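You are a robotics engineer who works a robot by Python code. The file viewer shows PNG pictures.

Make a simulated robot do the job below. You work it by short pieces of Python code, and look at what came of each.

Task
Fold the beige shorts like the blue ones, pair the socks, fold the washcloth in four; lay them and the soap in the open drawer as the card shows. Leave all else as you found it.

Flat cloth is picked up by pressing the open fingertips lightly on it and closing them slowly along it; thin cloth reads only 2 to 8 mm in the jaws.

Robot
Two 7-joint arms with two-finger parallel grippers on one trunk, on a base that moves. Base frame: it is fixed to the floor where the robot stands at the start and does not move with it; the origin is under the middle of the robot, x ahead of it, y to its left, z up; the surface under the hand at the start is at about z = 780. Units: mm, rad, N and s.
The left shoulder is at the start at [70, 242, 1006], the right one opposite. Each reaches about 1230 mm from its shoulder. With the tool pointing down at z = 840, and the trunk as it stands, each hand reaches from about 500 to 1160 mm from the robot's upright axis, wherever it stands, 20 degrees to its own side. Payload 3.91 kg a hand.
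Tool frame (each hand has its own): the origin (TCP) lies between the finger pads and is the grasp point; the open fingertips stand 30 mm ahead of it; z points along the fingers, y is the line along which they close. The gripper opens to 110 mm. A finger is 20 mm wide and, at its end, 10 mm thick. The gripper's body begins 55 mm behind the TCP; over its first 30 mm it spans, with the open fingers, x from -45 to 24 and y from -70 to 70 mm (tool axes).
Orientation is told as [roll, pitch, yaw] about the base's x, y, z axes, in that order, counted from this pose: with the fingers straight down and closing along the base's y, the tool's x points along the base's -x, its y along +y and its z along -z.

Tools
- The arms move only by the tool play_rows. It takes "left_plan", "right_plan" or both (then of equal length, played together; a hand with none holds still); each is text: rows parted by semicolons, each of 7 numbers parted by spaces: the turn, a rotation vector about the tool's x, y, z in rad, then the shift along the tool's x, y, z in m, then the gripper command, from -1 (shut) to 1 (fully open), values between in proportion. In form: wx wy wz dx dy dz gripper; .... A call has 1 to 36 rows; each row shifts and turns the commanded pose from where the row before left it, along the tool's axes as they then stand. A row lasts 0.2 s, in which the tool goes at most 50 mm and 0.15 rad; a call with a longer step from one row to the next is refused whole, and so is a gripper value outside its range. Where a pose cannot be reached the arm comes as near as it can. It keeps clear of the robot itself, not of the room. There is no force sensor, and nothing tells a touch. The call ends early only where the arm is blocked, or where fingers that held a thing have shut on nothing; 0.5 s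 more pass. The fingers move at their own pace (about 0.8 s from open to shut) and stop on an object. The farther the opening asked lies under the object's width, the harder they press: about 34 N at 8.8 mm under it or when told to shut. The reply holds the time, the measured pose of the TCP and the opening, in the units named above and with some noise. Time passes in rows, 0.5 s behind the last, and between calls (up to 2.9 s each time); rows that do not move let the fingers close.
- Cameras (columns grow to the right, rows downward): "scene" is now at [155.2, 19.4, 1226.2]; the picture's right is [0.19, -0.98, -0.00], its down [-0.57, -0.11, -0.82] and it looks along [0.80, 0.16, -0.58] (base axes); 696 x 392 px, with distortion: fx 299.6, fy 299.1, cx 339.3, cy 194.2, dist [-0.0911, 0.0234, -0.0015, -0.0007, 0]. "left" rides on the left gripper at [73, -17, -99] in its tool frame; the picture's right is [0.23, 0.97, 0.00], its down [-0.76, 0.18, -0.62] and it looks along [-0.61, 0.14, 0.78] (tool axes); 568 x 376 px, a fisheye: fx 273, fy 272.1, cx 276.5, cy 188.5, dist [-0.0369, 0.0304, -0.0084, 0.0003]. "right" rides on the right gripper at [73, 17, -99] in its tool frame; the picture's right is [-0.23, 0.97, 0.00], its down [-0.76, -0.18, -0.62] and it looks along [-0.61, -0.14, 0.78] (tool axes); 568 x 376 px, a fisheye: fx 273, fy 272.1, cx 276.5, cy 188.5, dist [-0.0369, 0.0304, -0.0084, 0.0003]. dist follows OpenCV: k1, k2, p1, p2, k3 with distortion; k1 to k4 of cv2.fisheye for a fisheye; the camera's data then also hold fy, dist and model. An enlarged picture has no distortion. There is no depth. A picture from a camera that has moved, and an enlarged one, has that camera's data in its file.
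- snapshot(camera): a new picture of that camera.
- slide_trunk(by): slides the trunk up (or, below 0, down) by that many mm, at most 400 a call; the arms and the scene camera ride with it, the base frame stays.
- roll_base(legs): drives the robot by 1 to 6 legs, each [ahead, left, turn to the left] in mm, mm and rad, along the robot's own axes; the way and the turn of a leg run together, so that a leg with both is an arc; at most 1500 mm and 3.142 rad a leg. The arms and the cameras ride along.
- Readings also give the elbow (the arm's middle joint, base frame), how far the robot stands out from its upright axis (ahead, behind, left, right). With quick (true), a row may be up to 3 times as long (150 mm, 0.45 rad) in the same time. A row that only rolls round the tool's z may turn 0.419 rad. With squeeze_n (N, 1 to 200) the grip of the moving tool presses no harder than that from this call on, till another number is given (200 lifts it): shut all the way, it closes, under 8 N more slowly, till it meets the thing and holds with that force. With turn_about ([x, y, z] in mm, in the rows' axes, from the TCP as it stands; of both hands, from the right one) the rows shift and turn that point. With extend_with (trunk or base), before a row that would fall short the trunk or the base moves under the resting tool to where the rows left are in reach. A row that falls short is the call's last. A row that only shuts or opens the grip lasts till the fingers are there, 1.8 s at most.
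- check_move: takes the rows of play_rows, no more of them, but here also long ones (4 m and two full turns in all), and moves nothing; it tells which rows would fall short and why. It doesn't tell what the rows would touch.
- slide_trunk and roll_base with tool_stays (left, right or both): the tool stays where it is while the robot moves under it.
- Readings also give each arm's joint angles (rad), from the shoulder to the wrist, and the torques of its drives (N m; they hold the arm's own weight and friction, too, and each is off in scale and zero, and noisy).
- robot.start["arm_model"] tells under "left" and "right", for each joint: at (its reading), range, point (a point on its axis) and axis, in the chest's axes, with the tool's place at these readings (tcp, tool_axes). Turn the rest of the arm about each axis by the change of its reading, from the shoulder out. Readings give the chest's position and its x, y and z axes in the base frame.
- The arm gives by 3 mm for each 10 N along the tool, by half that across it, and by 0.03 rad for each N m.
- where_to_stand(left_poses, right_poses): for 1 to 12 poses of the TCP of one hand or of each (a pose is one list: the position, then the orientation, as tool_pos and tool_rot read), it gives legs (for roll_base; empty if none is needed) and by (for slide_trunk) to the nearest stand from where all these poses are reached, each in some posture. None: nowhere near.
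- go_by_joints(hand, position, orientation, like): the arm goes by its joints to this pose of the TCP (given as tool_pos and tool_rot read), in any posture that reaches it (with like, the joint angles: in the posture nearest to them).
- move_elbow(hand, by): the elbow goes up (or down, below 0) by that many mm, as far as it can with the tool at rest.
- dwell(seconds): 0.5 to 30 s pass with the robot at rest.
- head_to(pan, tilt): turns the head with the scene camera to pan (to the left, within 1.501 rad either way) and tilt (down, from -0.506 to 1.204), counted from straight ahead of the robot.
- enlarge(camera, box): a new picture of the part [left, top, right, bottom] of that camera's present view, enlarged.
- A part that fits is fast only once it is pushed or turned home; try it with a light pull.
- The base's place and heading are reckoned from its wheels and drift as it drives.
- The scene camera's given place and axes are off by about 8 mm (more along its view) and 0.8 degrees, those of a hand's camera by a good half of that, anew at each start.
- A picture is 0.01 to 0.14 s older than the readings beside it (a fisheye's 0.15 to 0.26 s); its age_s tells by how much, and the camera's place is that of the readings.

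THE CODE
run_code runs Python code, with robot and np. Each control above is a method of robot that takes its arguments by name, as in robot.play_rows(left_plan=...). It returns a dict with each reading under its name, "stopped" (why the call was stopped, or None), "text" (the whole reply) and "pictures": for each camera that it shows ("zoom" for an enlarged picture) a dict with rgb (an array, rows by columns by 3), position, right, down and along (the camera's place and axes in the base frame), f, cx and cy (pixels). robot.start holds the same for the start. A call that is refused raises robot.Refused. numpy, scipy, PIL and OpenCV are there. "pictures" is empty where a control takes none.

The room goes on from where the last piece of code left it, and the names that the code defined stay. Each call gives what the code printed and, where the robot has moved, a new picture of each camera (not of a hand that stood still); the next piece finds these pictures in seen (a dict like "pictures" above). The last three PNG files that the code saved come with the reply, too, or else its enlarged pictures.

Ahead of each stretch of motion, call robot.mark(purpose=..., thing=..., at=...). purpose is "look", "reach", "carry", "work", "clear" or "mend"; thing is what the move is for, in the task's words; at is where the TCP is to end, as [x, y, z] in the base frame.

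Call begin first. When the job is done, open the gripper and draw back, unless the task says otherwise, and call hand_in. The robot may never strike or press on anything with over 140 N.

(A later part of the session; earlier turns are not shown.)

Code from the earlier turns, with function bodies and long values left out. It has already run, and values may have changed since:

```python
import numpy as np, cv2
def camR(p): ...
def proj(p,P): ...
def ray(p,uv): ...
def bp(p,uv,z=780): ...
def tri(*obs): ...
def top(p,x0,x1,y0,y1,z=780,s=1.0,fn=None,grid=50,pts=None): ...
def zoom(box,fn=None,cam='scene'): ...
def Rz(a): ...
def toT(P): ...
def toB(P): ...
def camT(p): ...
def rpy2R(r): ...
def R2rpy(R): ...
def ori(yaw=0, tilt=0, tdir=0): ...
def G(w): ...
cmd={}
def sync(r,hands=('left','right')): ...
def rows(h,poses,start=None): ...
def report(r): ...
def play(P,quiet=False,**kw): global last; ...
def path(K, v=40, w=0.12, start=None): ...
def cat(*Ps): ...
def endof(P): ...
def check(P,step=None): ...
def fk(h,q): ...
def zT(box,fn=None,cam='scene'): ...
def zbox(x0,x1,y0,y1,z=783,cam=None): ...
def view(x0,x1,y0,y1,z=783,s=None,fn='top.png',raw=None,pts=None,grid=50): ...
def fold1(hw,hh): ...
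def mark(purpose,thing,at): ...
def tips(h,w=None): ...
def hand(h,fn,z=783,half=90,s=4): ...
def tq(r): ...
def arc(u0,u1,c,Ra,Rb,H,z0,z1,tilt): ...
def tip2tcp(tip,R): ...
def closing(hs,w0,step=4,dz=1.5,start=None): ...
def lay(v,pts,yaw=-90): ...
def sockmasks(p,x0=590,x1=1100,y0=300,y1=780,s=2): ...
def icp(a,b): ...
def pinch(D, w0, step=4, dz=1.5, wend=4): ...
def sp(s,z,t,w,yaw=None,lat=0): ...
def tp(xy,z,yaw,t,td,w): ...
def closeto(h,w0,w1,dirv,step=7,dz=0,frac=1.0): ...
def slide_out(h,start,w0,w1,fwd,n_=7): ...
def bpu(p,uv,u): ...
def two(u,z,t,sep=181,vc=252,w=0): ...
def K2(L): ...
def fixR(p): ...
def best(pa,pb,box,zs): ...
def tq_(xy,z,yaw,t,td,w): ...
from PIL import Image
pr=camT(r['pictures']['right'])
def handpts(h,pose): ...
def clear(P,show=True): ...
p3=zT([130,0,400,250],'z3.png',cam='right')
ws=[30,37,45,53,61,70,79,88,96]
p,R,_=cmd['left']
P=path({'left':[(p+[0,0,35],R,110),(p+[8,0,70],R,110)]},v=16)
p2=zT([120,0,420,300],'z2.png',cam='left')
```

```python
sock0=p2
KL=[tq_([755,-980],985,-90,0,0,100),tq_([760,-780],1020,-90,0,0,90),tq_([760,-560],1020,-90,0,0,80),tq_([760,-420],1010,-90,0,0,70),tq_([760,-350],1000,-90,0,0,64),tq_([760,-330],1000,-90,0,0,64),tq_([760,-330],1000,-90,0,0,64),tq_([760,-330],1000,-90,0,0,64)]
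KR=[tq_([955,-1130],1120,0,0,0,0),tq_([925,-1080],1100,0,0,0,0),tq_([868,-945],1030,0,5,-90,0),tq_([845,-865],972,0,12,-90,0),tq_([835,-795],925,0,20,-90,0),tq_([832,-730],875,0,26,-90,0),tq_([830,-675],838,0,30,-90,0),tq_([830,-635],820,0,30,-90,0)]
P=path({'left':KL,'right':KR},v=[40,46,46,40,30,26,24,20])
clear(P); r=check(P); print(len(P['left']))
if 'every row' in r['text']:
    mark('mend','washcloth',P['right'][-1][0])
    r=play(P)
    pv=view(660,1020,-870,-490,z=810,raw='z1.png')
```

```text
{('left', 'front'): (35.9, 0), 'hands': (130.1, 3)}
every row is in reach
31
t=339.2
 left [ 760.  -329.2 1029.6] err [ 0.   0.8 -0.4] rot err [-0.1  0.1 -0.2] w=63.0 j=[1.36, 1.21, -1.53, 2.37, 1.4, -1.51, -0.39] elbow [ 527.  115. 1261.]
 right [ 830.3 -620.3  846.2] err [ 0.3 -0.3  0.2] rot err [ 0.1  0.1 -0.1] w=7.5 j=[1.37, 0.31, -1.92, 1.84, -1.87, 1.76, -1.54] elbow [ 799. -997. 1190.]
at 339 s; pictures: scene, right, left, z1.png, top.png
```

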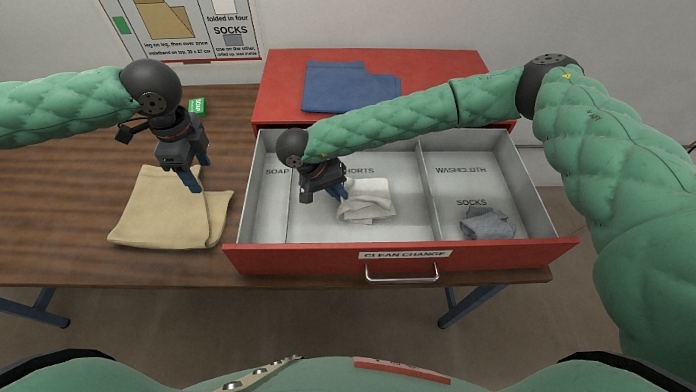

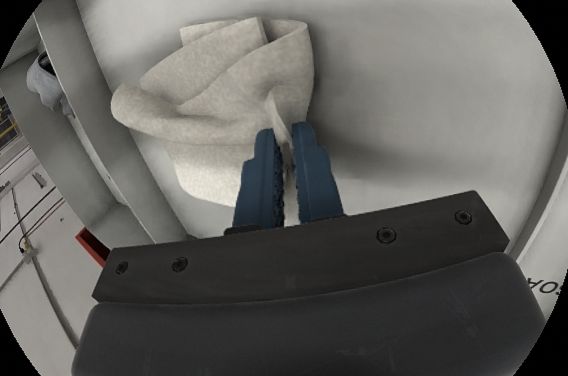

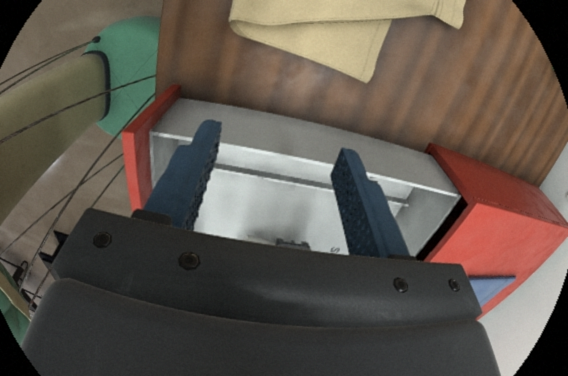

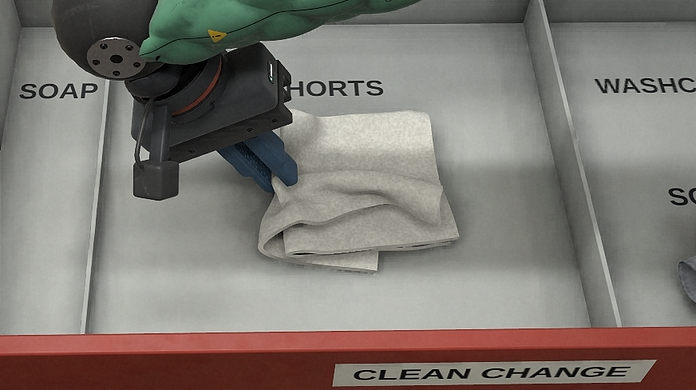

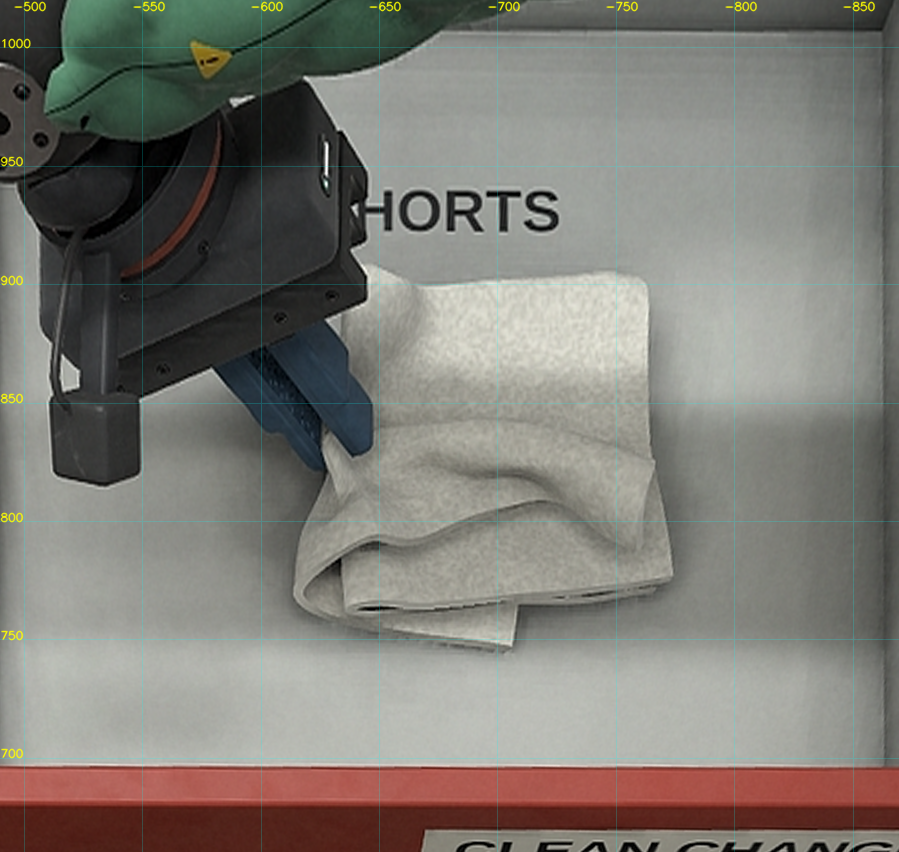

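```python
mark('mend','washcloth',[815,-735,900])
P=path({'right':[tq_([830,-628],828,0,30,-90,30),tq_([830,-622],850,0,27,-90,54),tq_([822,-680],885,12,10,-90,54),tq_([815,-735],875,25,0,0,54)]},v=[8,14,30,30])
clear(P); r=play(P)
pv=view(720,940,-810,-590,z=815,raw='z1.png')
p2=fixR(zT([150,0,420,230],'z2.png',cam='right'))
_=top(p2,720,940,-810,-590,z=815,s=4,fn='top2.png')
```

```text
{}
t=341.8
 left [ 759.5 -329.3 1029.9] err [-0.5  0.7 -0.1] rot err [-0.1  0.1 -0.2] w=63.0 j=[1.36, 1.21, -1.54, 2.37, 1.4, -1.51, -0.4] elbow [ 525.  115. 1261.]
 right [ 814.8 -735.2  905.8] err [-0.2 -0.2  0.8] rot err [-0.2  0.  -0.1] w=53.5 j=[1.42, 0.74, -1.84, 2.13, -1.87, 1.32, -2.15] elbow [  698. -1206.  1234.]
at 342 s; pictures: scene, right, top.png, z2.png, top2.png
```

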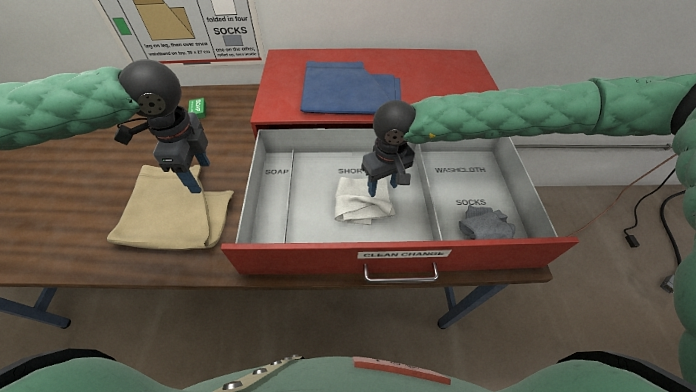

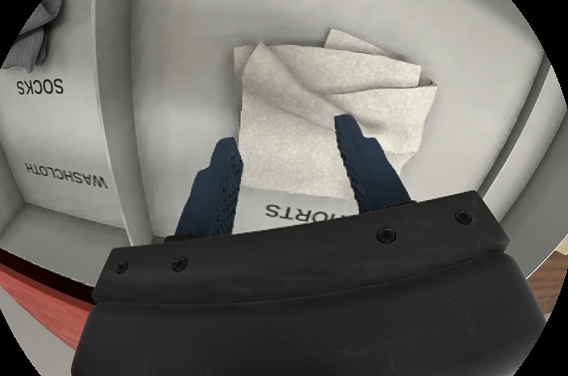

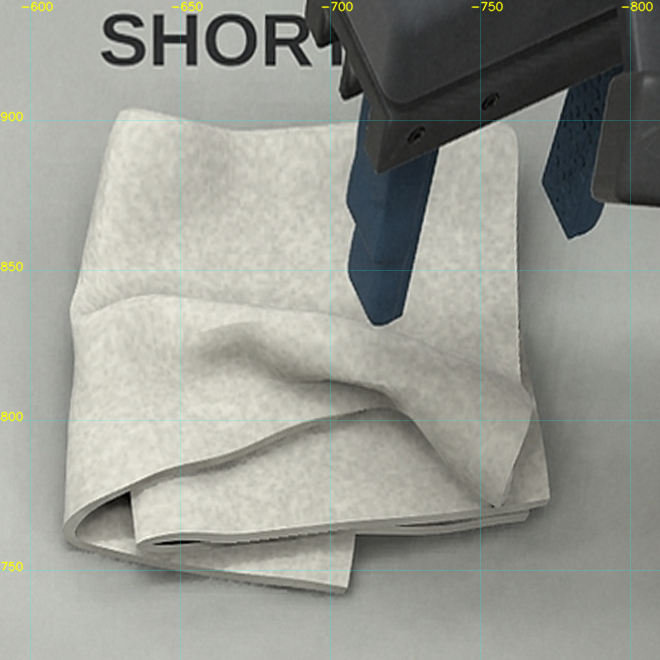

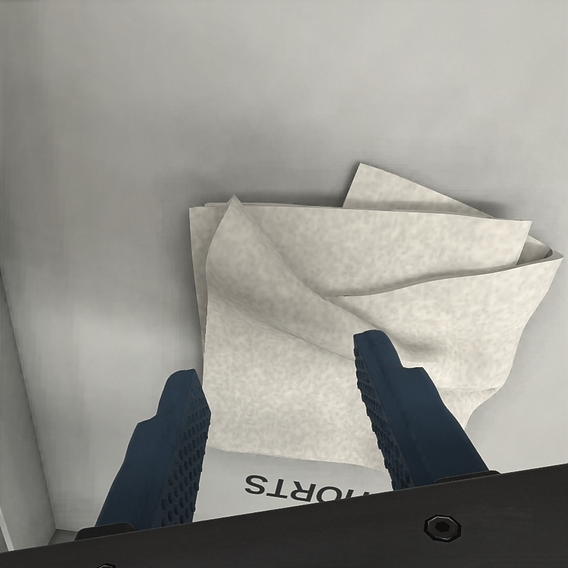

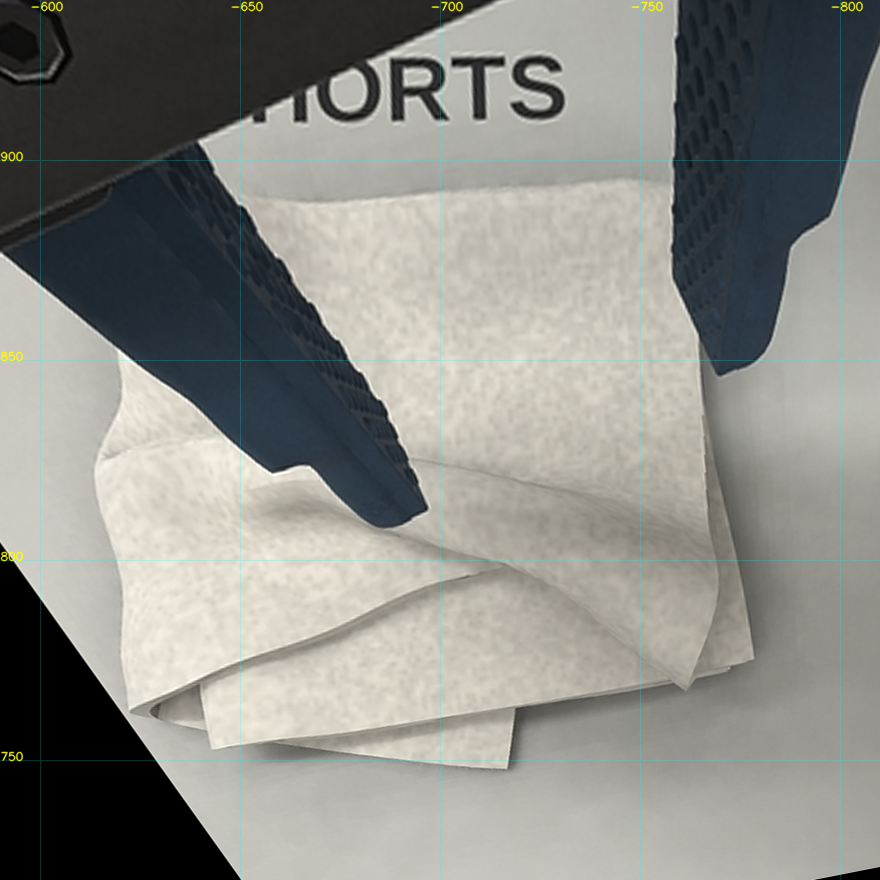

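```python
r=robot.snapshot(camera='right'); pa=camT(r['pictures']['right'])
prf=fixR(pr); paf=fixR(pa)
# match floor label between two hand-camera views for candidate floor heights
def ncc(a,b):
    a=a-a.mean(); b=b-b.mean(); return float((a*b).sum()/np.sqrt((a*a).sum()*(b*b).sum()))
for z in (790,794,798,802,806):
    A=top(prf,905,965,-745,-655,z=z,s=3,grid=0).mean(2); B=top(p2,905,965,-745,-655,z=z,s=3,grid=0).mean(2)
    sh,_=cv2.phaseCorrelate(A.astype(np.float32),B.astype(np.float32),cv2.createHanningWindow(A.shape[::-1],cv2.CV_32F))
    print(z,round(ncc(A,B),2),np.round(np.array(sh)/3,1))
ps_=zT([330,165,410,230],'z1.png')
Image.fromarray(np.hstack([top(prf,880,990,-780,-610,z=798,s=3),top(p2,880,990,-780,-610,z=798,s=3),top(ps_,880,990,-780,-610,z=798,s=3)])).save('top.png')
print(prf['position'],p2['position'])
```

```text
790 0.53 [0.3 1. ]
794 0.11 [-2.3  3.4]
798 0.13 [-4.6  5.8]
802 0.06 [-6.4  8.7]
806 0.1 [-8.6 11.3]
[ 841.2 -985.1 1148.7] [ 741.7 -752.1 1005.1]
at 342 s; pictures: z1.png, top.png
```

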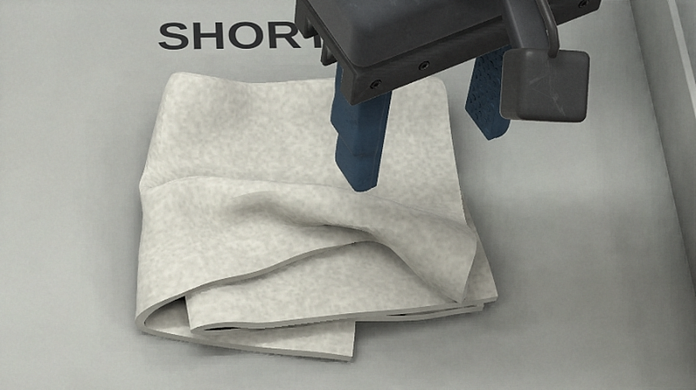

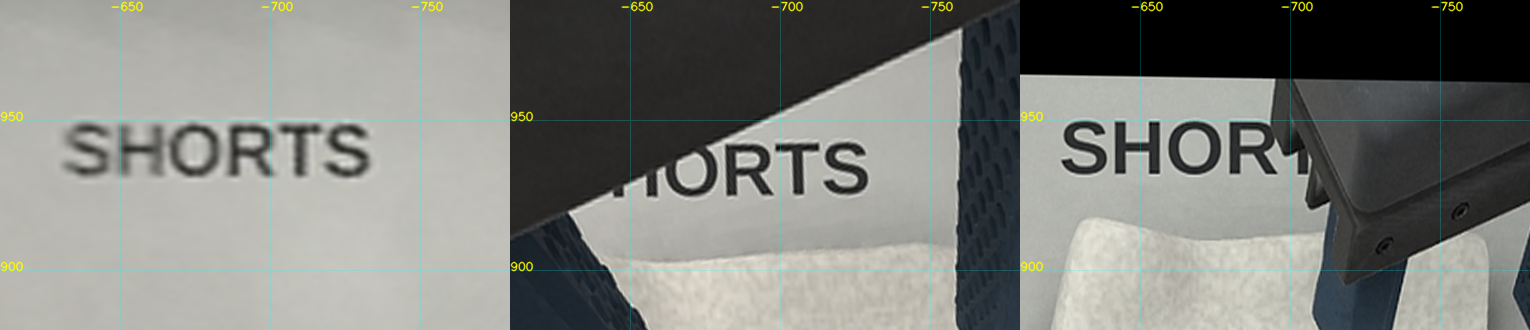

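```python
psc=zT([420,150,520,230])
def sweep(a,b,box,zs=(782,786,790,794,798)):
    for z in zs:
        A=top(a,*box,z=z,s=3,grid=0).mean(2); B=top(b,*box,z=z,s=3,grid=0).mean(2)
        A=cv2.GaussianBlur(A,(0,0),3); B=cv2.GaussianBlur(B,(0,0),3)
        m=cv2.matchTemplate(A.astype(np.float32),B[36:-36,36:-36].astype(np.float32),cv2.TM_CCOEFF_NORMED)
        _,mx,_,loc=cv2.minMaxLoc(m); print('  ',z,round(mx,2),'dv,du',np.round(-(np.array(loc)-36)/3,1))
print('right(high) - left socks'); sweep(prf,sock0,(808,865,-1055,-935))
print('scene - left socks'); sweep(psc,sock0,(808,865,-1055,-935))
print('scene - right high'); sweep(psc,prf,(905,980,-1090,-900))
print('two right views'); sweep(fixR(p3),prf,(905,980,-1090,-930))
Image.fromarray(np.hstack([top(q,780,990,-1130,-880,z=790,s=1.6) for q in (prf,fixR(p3),sock0,psc)])).save('top.png')
print(p3['position'],sock0['position'])
```

```text
right(high) - left socks
   782 -0.04 dv,du [ 12. -12.]
   786 0.08 dv,du [ 12. -12.]
   790 0.17 dv,du [ 12.  -11.3]
   794 0.27 dv,du [  3.3 -12. ]
   798 0.35 dv,du [  2.7 -11.3]
scene - left socks
   782 0.69 dv,du [-5.  -7.3]
   786 0.76 dv,du [-3.7 -8.3]
   790 0.82 dv,du [-2.7 -9. ]
   794 0.87 dv,du [ -1.3 -10. ]
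   798 0.92 dv,du [  0.  -10.7]
scene - right high
   782 0.26 dv,du [-9.   9.7]
   786 0.25 dv,du [-6.7  7.7]
   790 0.24 dv,du [-4.3  5.3]
   794 0.23 dv,du [-2.  3.]
   798 0.22 dv,du [0.7 1. ]
two right views
   782 0.13 dv,du [  0. -12.]
   786 0.12 dv,du [ -1. -12.]
   790 0.11 dv,du [ -2. -12.]
   794 0.1 dv,du [ -3. -12.]
   798 0.1 dv,du [ 12. -12.]
[  881.5 -1112.5  1249.2] [ 729.  -940.  1018.4]
at 342 s; pictures: top.png
```

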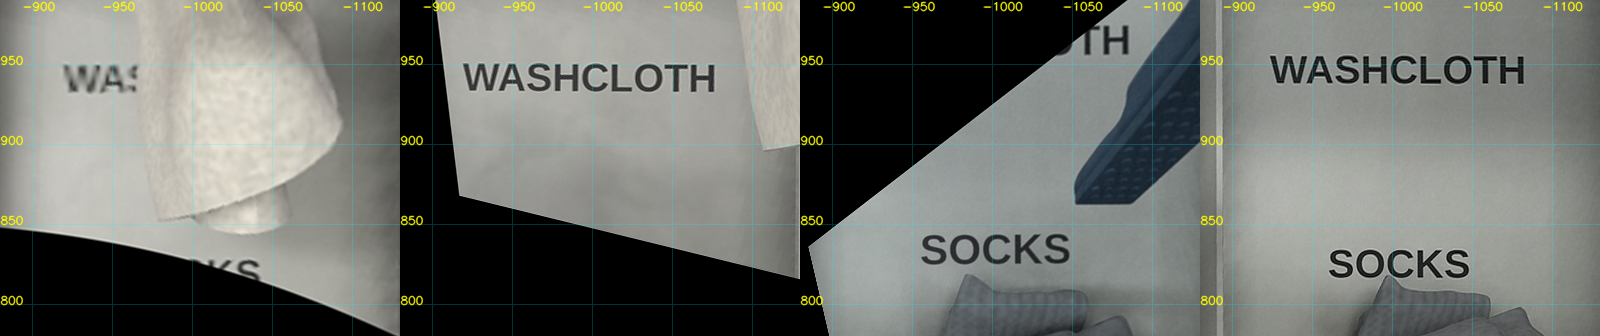

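```python
mark('mend','washcloth',[797,-748,840])
P=path({'right':[tq_([798,-747],840,30,0,0,66),tq_([797,-748],809,30,0,0,66)]},v=[22,12])
r=play(P); tq(r)
p2=fixR(zT([150,20,420,250],'z2.png',cam='right'))
ps_=zT([330,165,410,230],'z1.png')
```

```text
t=343.3
 left [ 760.  -328.9 1029.5] err [-0.   1.1 -0.5] rot err [-0.1  0.1 -0.2] w=63.0 j=[1.36, 1.21, -1.53, 2.37, 1.4, -1.51, -0.4] elbow [ 525.  115. 1261.]
 right [ 797.  -748.6  839.7] err [ 0.  -0.6  0.7] rot err [ 0.  -0.3  0. ] w=66.5 j=[1.35, 0.75, -1.9, 2.11, -1.98, 1.25, -2.23] elbow [  689. -1210.  1205.]
{'left': [26.9, 10.3, 16.2, 4.0, -0.1, -0.1, -0.3], 'right': [27.8, 0.3, 16.3, 10.1, 0.5, 0.0, 0.3]}
at 343 s; pictures: scene, right, z2.png, z1.png
```

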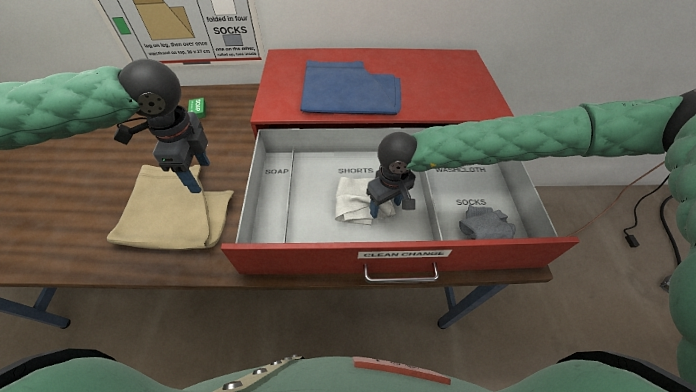

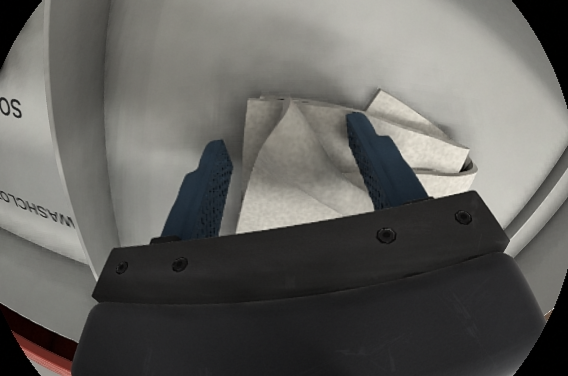

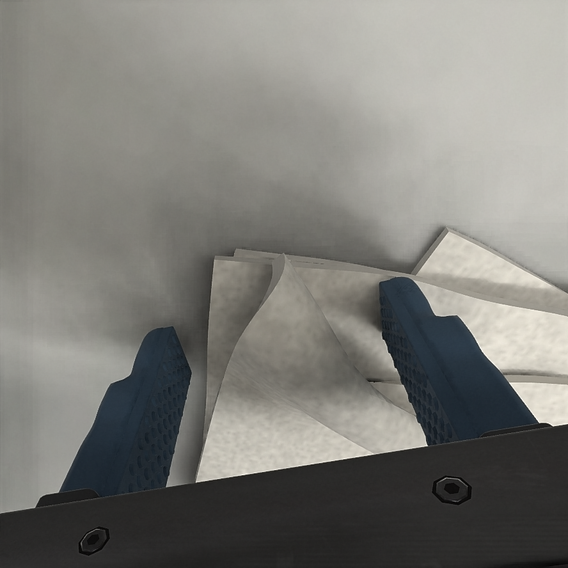

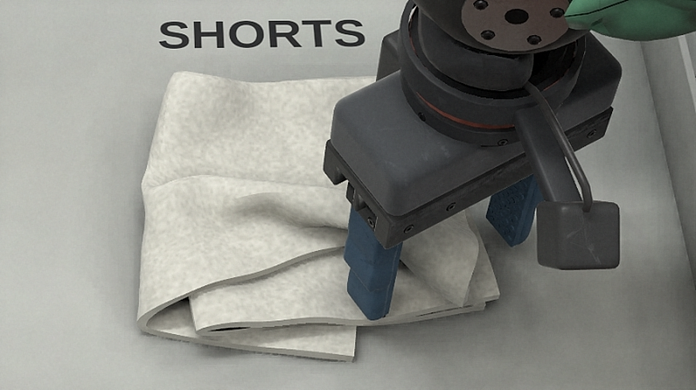

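```python
p,R,_=cmd['right']; p=p+[0,0,3]
mark('mend','washcloth',p)
P={'right':[(p,R,w) for w in (66,58,50,42,34,26,18,10,0,0)]}
r=play(P)
p2=fixR(zT([150,20,420,250],'z2.png',cam='right'))
ps_=zT([330,165,410,230],'z1.png')
```

```text
t=347.0
 left [ 759.8 -328.9 1029.5] err [-0.2  1.1 -0.5] rot err [-0.1  0.1 -0.2] w=63.0 j=[1.36, 1.21, -1.53, 2.37, 1.4, -1.51, -0.4] elbow [ 525.  115. 1261.]
 right [ 797.5 -748.3  842.2] err [ 0.5 -0.3  0.2] rot err [-0.2  0.1  0. ] w=5.2 j=[1.36, 0.75, -1.9, 2.11, -1.97, 1.26, -2.23] elbow [  690. -1209.  1206.]
at 347 s; pictures: scene, right, z2.png, z1.png
```

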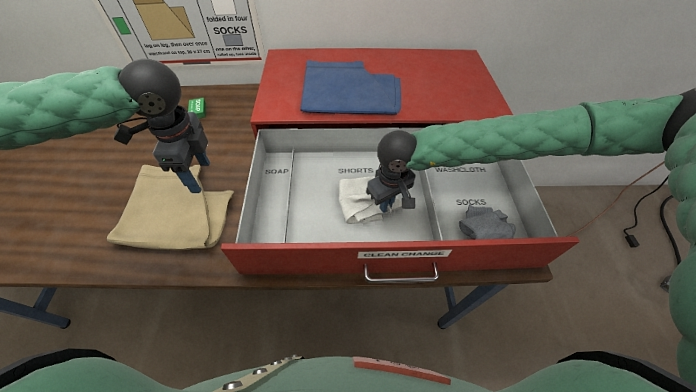

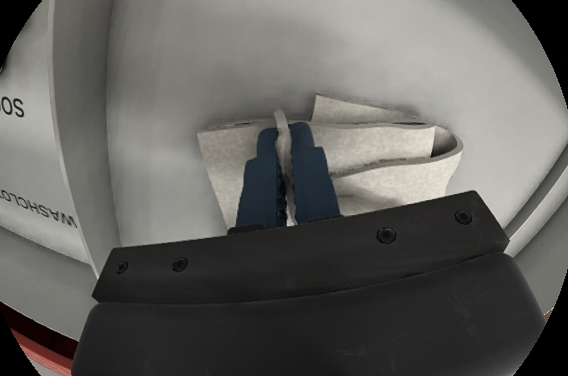

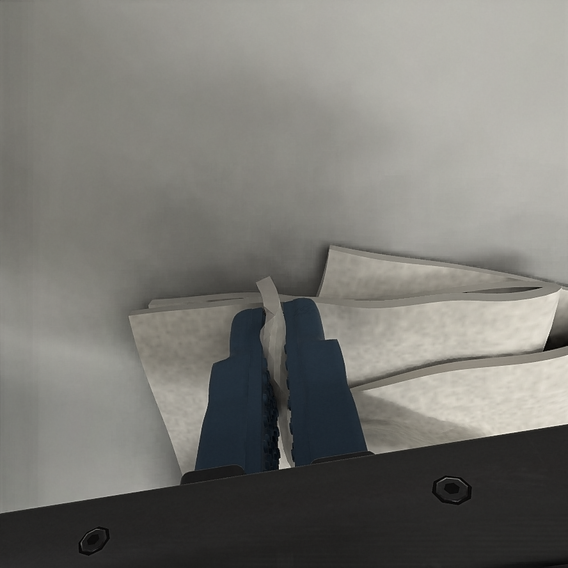

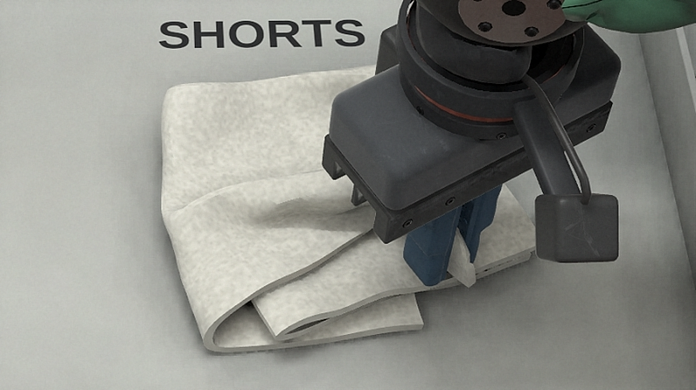

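```python
P=path({'right':[tq_([805,-740],900,32,3,210,0),tq_([810,-720],1050,45,12,225,0),tq_([800,-730],1215,60,20,240,0)]},v=[25,40,36])
clear(P); r=check(P)
if 'every row' in r['text']:
    mark('mend','washcloth',P['right'][-1][0])
    r=play(P)
    ps_=zT([310,0,450,200],'z1.png')
    r=robot.snapshot(camera='right'); pa=fixR(camT(r['pictures']['right']))
    Image.fromarray(pa['rgb']).resize((1136,752),Image.LANCZOS).save('r.png')
```

```text
{}
every row is in reach
t=350.3
 left [ 759.8 -328.5 1029.4] err [-0.2  1.5 -0.6] rot err [-0.1  0.1 -0.2] w=63.0 j=[1.36, 1.21, -1.54, 2.37, 1.4, -1.51, -0.4] elbow [ 526.  115. 1261.]
 right [ 805.2 -720.3 1243. ] err [ 0.1  0.8 -0.2] rot err [-0.2  0.1 -0.2] w=5.2 j=[1.87, 0.63, -1.67, 2.1, -1.19, 1.85, -2.74] elbow [  721. -1155.  1441.]
at 351 s; pictures: scene, right, z1.png, r.png
```

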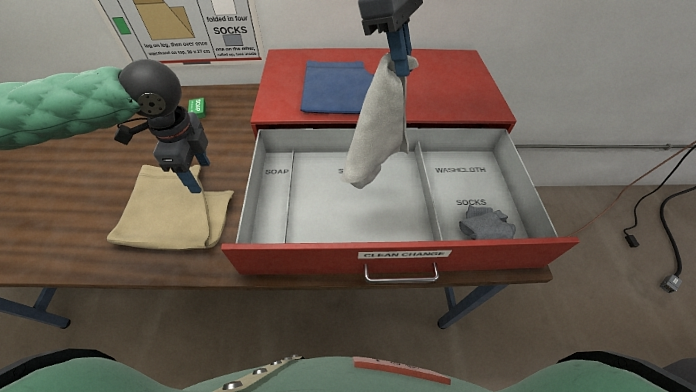

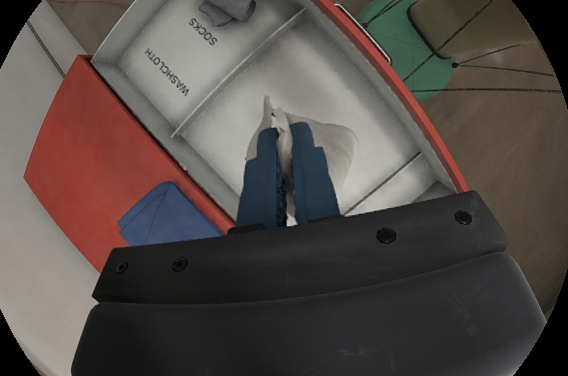

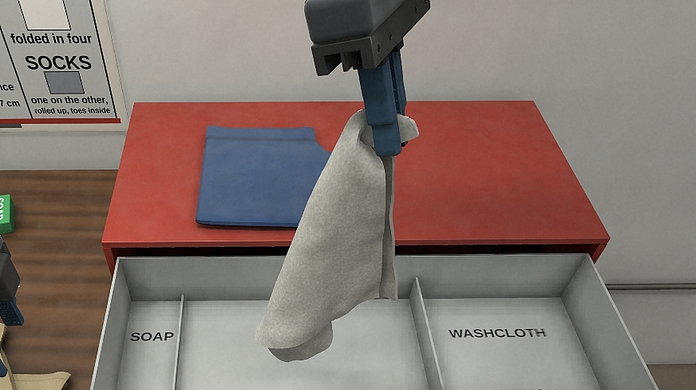

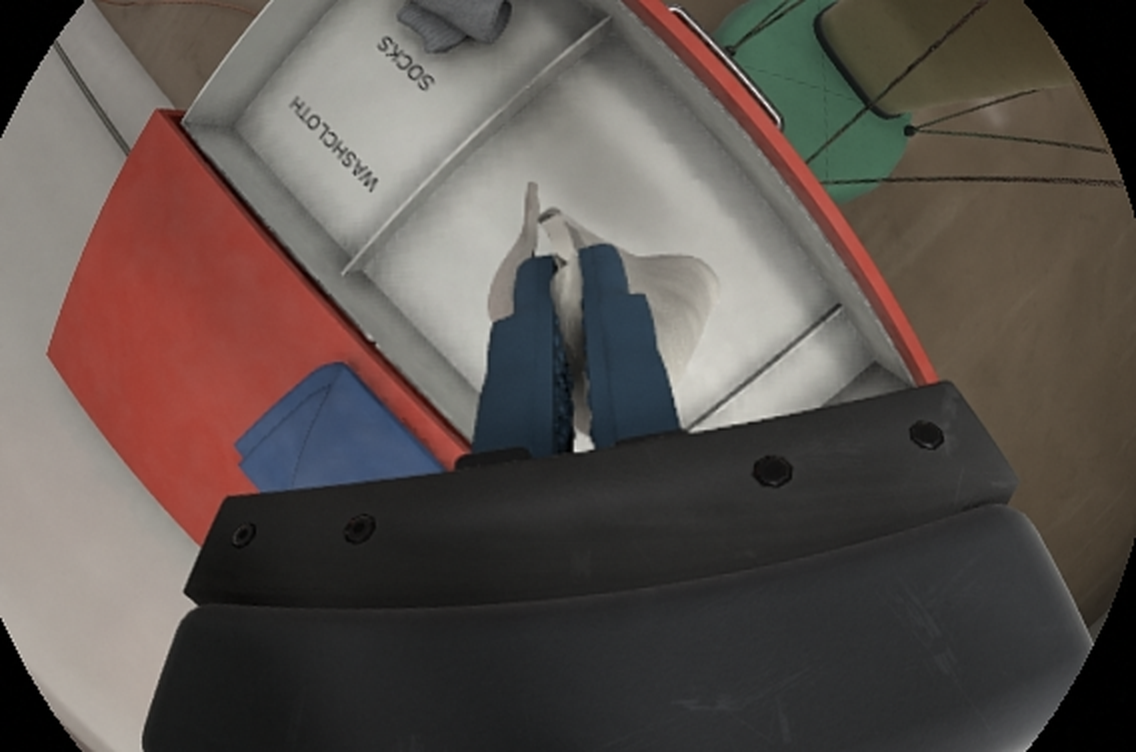

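```python
za=zT([335,110,435,200],'z1.png')
zb=zT([360,35,440,105],'z2.png')
zc=fixR(zT([220,70,380,230],'z3.png',cam='right'))
```

```text
at 354 s; pictures: z1.png, z2.png, z3.png
```

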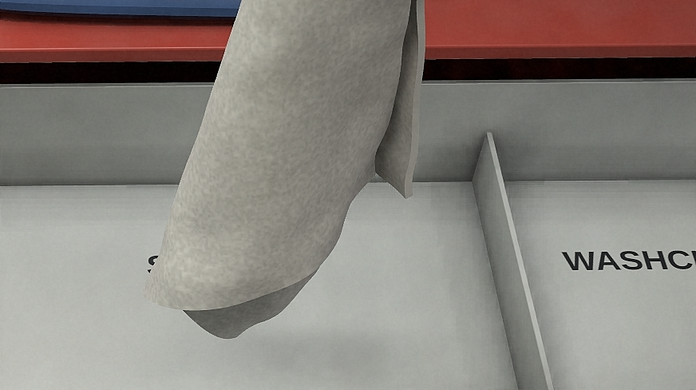

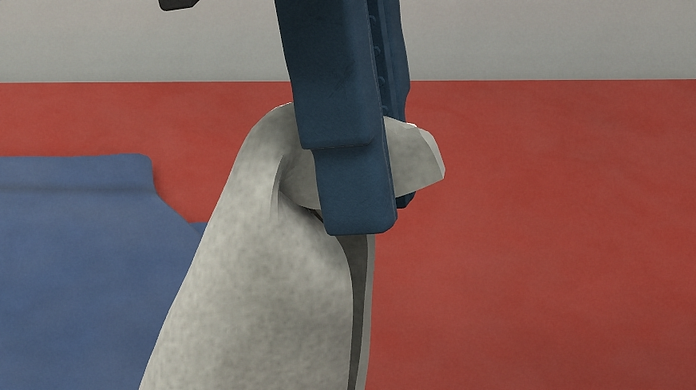

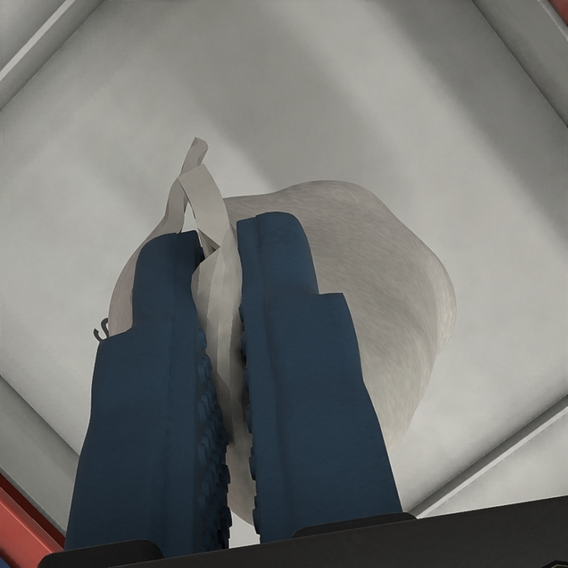

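```python
A_,e=tri((za,(410,197)),(zc,(199,139))); print(A_,e)
Bt,e=tri((zb,(444,178)),(zc,(200,167))); print('B tip',Bt,e, 'tips',cmd['right'][0]+30*cmd['right'][1][:,2])
pR,RR,_=cmd['right']; tipR=pR+30*RR[:,2]; print('rel',A_-tipR)
# present: turn right hand about vertical by -110 deg
def present(dy,tip): 
    R=Rz(np.radians(dy))@RR; return (tip2tcp(tip,R),R,0)
for dy,tip in ((-110,[850,-720,1290]),(-120,[850,-720,1290])):
    Ap=np.array(tip)+Rz(np.radians(dy))@(A_-tipR); print(dy,Ap)
    for yaw,td,t in ((-50,-50,75),(-50,-50,90),(-230,-50,75)):
        Rl=ori(yaw,t,td); d=Rl[:,2]
        P=path({'left':[(tip2tcp(Ap-70*d,Rl),Rl,36)] if yaw>-200 else [tq_([770,-480],1040,-160,35,-50,40),(tip2tcp(Ap-70*d,Rl),Rl,36)],
                'right':[present(dy,tip)] if yaw>-200 else [present(dy/2,(tipR+tip)/2),present(dy,tip)]})
        print(yaw,t); clear(P); check(P)
```

```text
[ 800.4 -759.2 1018.1] [array([9.4, 1.5]), array([ 5.7, 11.7])]
B tip [ 786.4 -746.9 1238.1] [array([3.9, 0.5]), array([3.6, 7.8])] tips [ 800. -730. 1215.]
rel [   0.4  -29.2 -196.9]
-110 [ 822.5 -710.4 1093.1]
-50 75
{'hands': (190.5, 17)}
left hand would fall short: row 14, 16, 18 (row 14: joint 4 at its end (1 is at the shoulder); short by 9.0 mm and 0.035 rad; the last pose is in reach with the trunk moved by 50.0 mm; with extend_with the robot looks for a place from which the rows are in reach)
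-50 90
{'hands': (208.7, 17)}
every row is in reach
-230 75
{'hands': (178.6, 21)}
left hand would fall short: row 13, 14, 15, 16, 18 (row 13: joint 4 at its end (1 is at the shoulder); short by 7.0 mm and 0.052 rad; the last pose is in reach with the trunk moved by 50.0 mm; with extend_with the robot looks for a place from which the rows are in reach)
-120 [ 824.5 -705.8 1093.1]
-50 75
{'hands': (191.4, 18)}
left hand would fall short: row 16, 18 (row 16: joint 4 at its end (1 is at the shoulder); short by 15.0 mm and 0.07 rad; the last pose is in reach with the trunk moved by 50.0 mm; with extend_with the robot looks for a place from which the rows are in reach)
-50 90
{'hands': (209.6, 18)}
every row is in reach
-230 75
{'hands': (180.4, 22)}
left hand would fall short: row 13, 14, 15, 16, 18 (row 13: joint 4 at its end (1 is at the shoulder); short by 7.0 mm and 0.052 rad; the last pose is in reach with the trunk moved by 50.0 mm; with extend_with the robot looks for a place from which the rows are in reach)
at 354 s; pictures: scene
```

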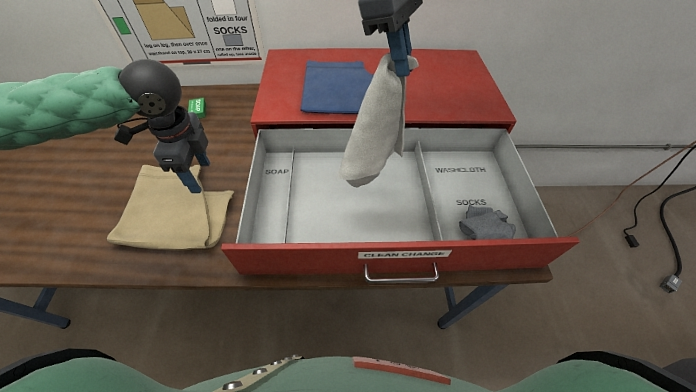

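```python
dy,tip=-115,np.array([900,-760,1275.])
Ap=tip+Rz(np.radians(dy))@(A_-tipR)+[0,0,5]; print(Ap)
Rl=ori(-52,75,-52); d=Rl[:,2]
P=path({'left':[(tip2tcp(Ap-75*d,Rl),Rl,36)],'right':[present(dy,tip)]},w=0.11)
clear(P); r=check(P)
if 'every row' in r['text']:
    mark('reach','washcloth',P['left'][-1][0])
    r=play(P)
    za=zT([330,30,450,180],'z1.png')
    zl=zT([130,0,450,320],'z2.png',cam='left')
    zc=fixR(zT([220,70,380,230],'z3.png',cam='right'))
```

```text
[ 873.4 -748.  1083.1]
{'hands': (187.3, 19)}
every row is in reach
t=359.7
 left [ 811.2 -667.8 1109.8] err [ 0.2  0.3 -0.5] rot err [0.  0.2 0.2] w=36.0 j=[0.83, 0.73, -1.16, 2.41, 0.26, -0.82, 0.83] elbow [ 627.  -44. 1030.]
 right [ 905.3 -768.2 1303.5] err [-0.6  0.2  0.3] rot err [-0.2 -0.3  0.1] w=5.2 j=[2.03, 0.81, -1.81, 1.9, -0.93, 1.43, -1.17] elbow [  644. -1231.  1477.]
at 361 s; pictures: scene, right, left, z1.png, z2.png, z3.png
```

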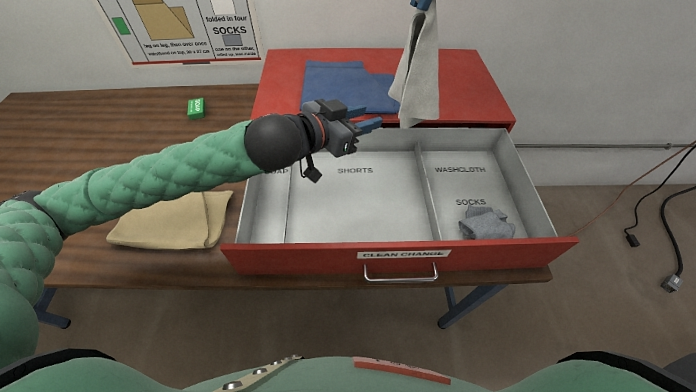

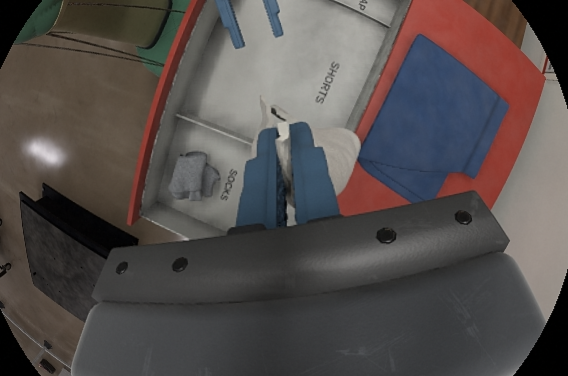

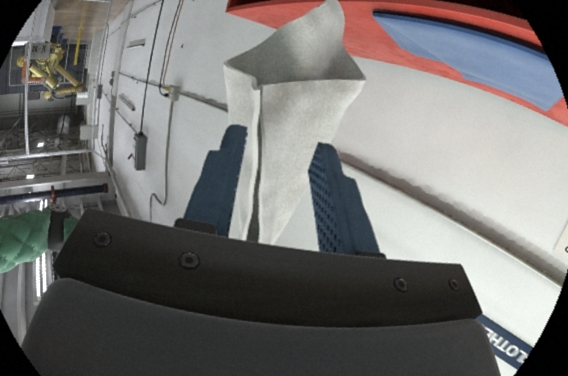

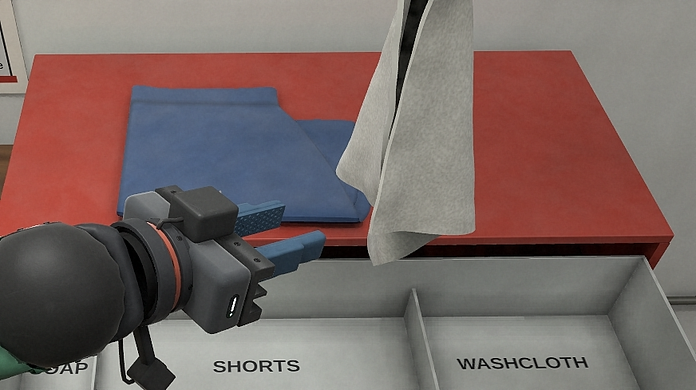

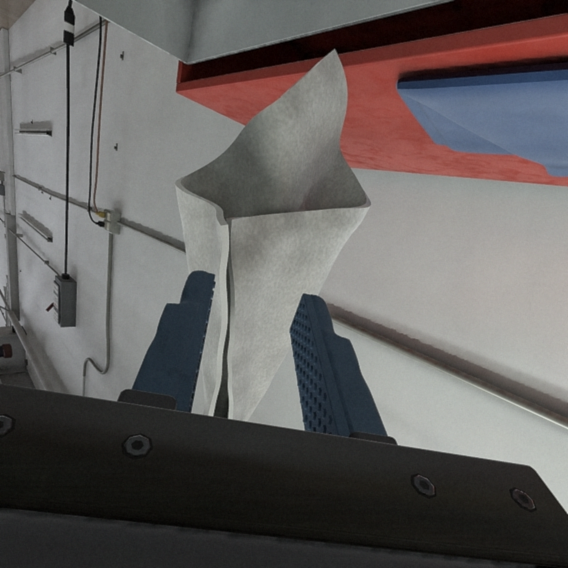

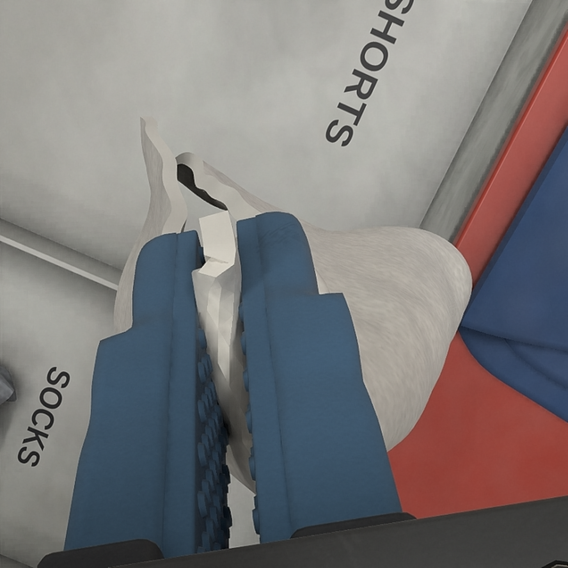

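```python
zl=zT([215,55,305,145],'z2.png',cam='left')
za=zT([380,85,440,135],'z1.png')
zc=fixR(zT([245,80,305,140],'z3.png',cam='right'))
```

```text
at 361 s; pictures: z2.png, z1.png, z3.png
```

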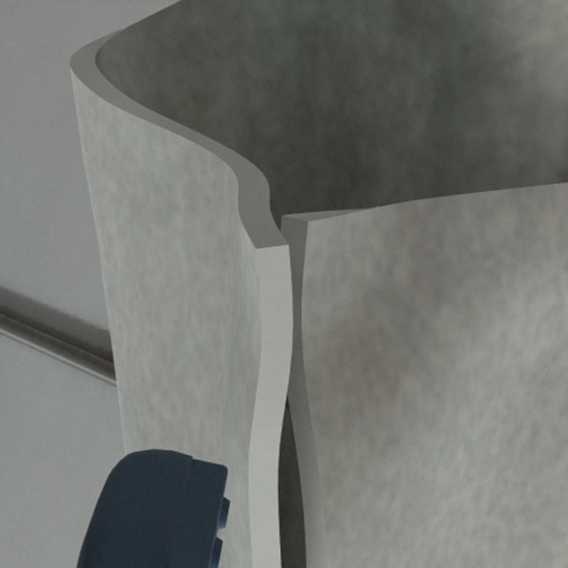

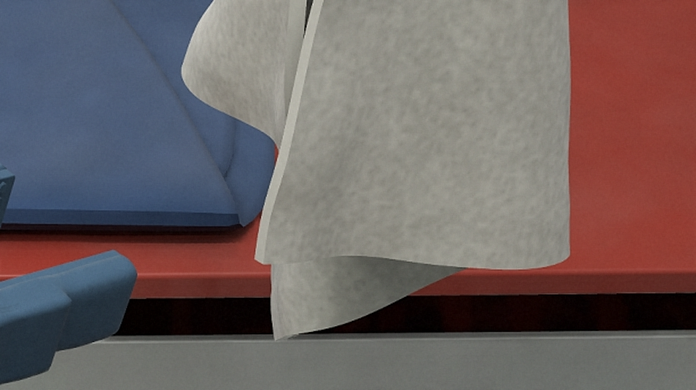

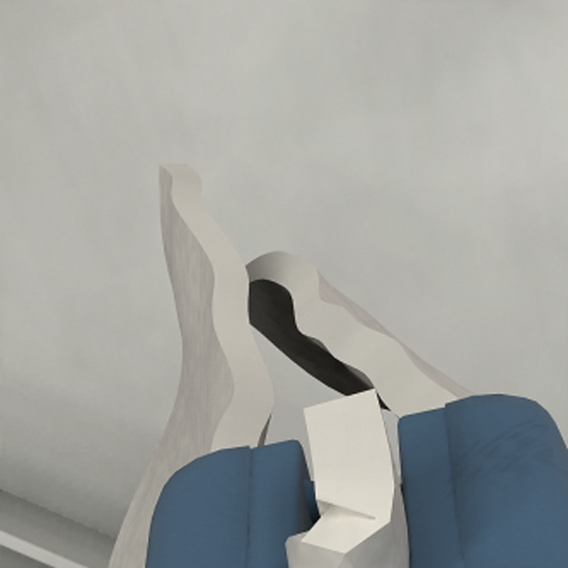

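```python
A_,e=tri((za,(260,261)),(zl,(272,246)),(zc,(175,165))); print('A',A_,e)
A2,e=tri((za,(260,261)),(zl,(272,246))); print('A scene+left',A2,e)
A3,e=tri((zc,(175,165)),(zl,(272,246))); print('A right+left',A3,e)
D_,e=tri((zc,(252,275)),(zl,(296,217))); print('D',D_,e)
pl,Rl,_=cmd['left']
for n,q in (('A',A_),('A2',A2),('A3',A3),('D',D_)): print(n,'in left tool',(Rl.T@(q-pl)).round(1))
# where the finger pads' midline is seen
print(proj(zl,[pl+Rl@np.array([x,y,30]) for x in (10,) for y in (-18,0,18)]))
# edge point 25 mm up from corner
E,e=tri((za,(272,190)),(zl,(275,345))); print('E',E,e,(Rl.T@(E-pl)).round(1))
Fp,e=tri((za,(365,257)),(zl,(250,175))); print('F',Fp,e,(Rl.T@(Fp-pl)).round(1))
```

```text
A [ 850.1 -748.6 1077.6] [array([-10.2,   1.9]), array([-12.3,   3.9]), array([ 2.3, 14.3])]
A scene+left [ 853.3 -751.6 1076.5] [array([-1.7, -2.9]), array([-4.9, -5.4])]
A right+left [ 849.4 -746.4 1076.7] [array([ 4.2, -1.4]), array([-5.1, -0.4])]
D [ 864.6 -758.4 1073. ] [array([-8.2,  2.3]), array([9.9, 1.1])]
A in left tool [  8.9 -18.7  93. ]
A2 in left tool [  8.9 -18.   97.5]
A3 in left tool [ 10.3 -17.9  91.1]
D in left tool [  9.  -13.3 110.3]
[[227.  455.2]
 [409.9 494.6]
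 [586.3 532.6]]
E [ 862.3 -755.  1091. ] [array([3.2, 4.6]), array([7.7, 8.3])] [ -7.3 -13.  101.7]
F [ 868.9 -783.9 1067.4] [array([ -6.6, -12. ]), array([-18.2, -20.6])] [  8.6 -25.6 133.7]
at 361 s; pictures: none, as the robot has not moved
```

```python
g=pl+Rl@np.array([-5,-19,88])
mark('reach','washcloth',g)
P=path({'left':[(pl+Rl@np.array([-3,-17,48]),Rl,36),(g,Rl,34)]},v=[26,16])
r=play(P)
zl=zT([215,60,355,200],'z2.png',cam='left')
za=zT([375,80,445,140],'z1.png')
zc=fixR(zT([235,60,315,140],'z3.png',cam='right'))
```

```text
t=363.4
 left [ 849.  -746.7 1092.1] err [-0.1  1.1 -0.2] rot err [0.1 0.2 0.2] w=33.0 j=[0.85, 0.56, -1.19, 2.26, 0.22, -0.85, 0.82] elbow [ 671. -125. 1003.]
 right [ 905.5 -769.1 1303.4] err [-0.4 -0.7  0.2] rot err [-0.1 -0.2  0.1] w=5.2 j=[2.03, 0.81, -1.81, 1.9, -0.93, 1.43, -1.17] elbow [  644. -1231.  1477.]
at 364 s; pictures: scene, left, z2.png, z1.png, z3.png
```

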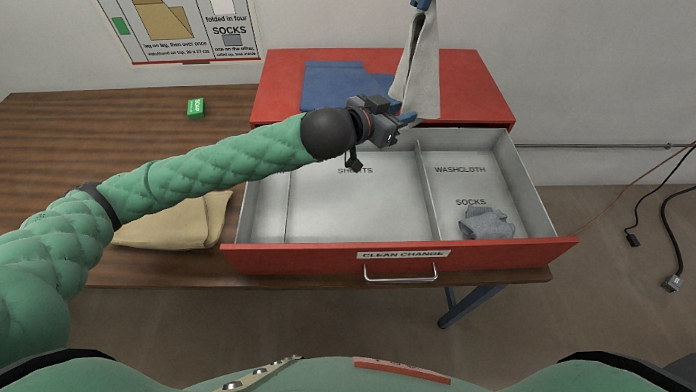

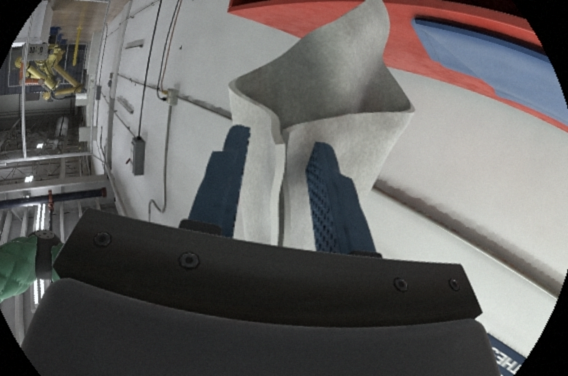

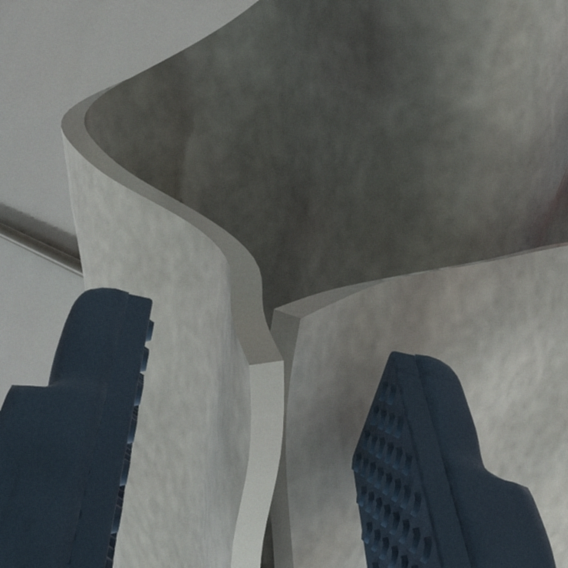

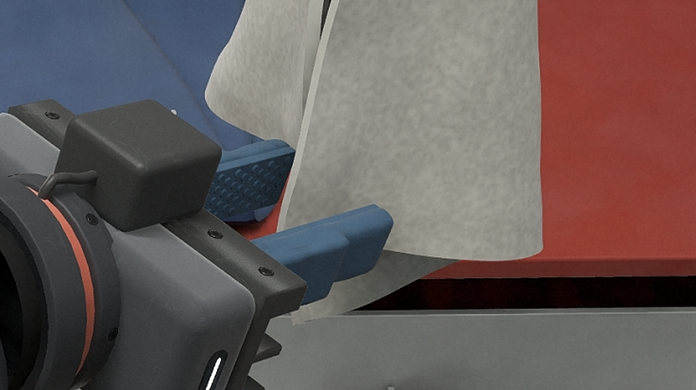

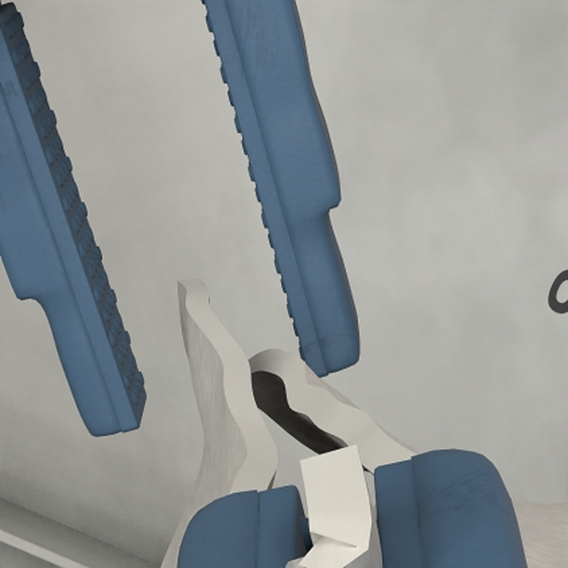

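```python
pl2,Rl,_=cmd['left']
def atx(p,uv,x,pose):
    o=pose[1].T@(np.array(p['position'])-pose[0]); d=pose[1].T@ray(p,uv)[0]; return o+d*(x-o[0])/d[0]
for x in (11,14,17):
    print(x,'A',atx(zl,(265,362),x,cmd['left']).round(1),'D',atx(zl,(286,313),x,cmd['left']).round(1))
print('tip corners',atx(zl,(152,298),10,cmd['left']).round(1),atx(zl,(392,352),10,cmd['left']).round(1))
q,e=tri((zc,(190,281)),(zl,(265,362))); print((Rl.T@(q-pl2)).round(1),e)
```

```text
11 A [11.   0.  15.5] D [11.   3.5 31.5]
14 A [14.  -0.8  9.9] D [14.   2.5 25.1]
17 A [17.  -1.7  4.3] D [17.   1.4 18.7]
tip corners [ 10.  -16.   29.1] [10.  19.6 28.3]
[16.3 -1.9  5.5] [array([ 2. , -0.8]), array([-3.6, -0.3])]
at 364 s; pictures: none, as the robot has not moved
```

```python
g=pl2+Rl@np.array([9,-1,-7])
mark('reach','washcloth',g)
P={'left':[((pl2+g)/2,Rl,34),(g,Rl,32),(g,Rl,26),(g,Rl,19),(g,Rl,13),(g,Rl,0),(g,Rl,0)]}
r=play(P)
zl=zT([225,70,345,190],'z2.png',cam='left')
zc=fixR(zT([235,60,315,140],'z3.png',cam='right'))
```

```text
t=366.8
 left [ 842.7 -740.5 1084.9] err [-0.   0.8 -0.6] rot err [ 0.3 -0.1  0.1] w=3.0 j=[0.84, 0.57, -1.19, 2.28, 0.2, -0.84, 0.81] elbow [ 662. -118.  998.]
 right [ 905.4 -769.  1303.4] err [-0.5 -0.6  0.2] rot err [-0.1 -0.2  0.1] w=5.2 j=[2.03, 0.81, -1.81, 1.9, -0.93, 1.43, -1.17] elbow [  644. -1231.  1477.]
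at 367 s; pictures: scene, left, z2.png, z3.png
```

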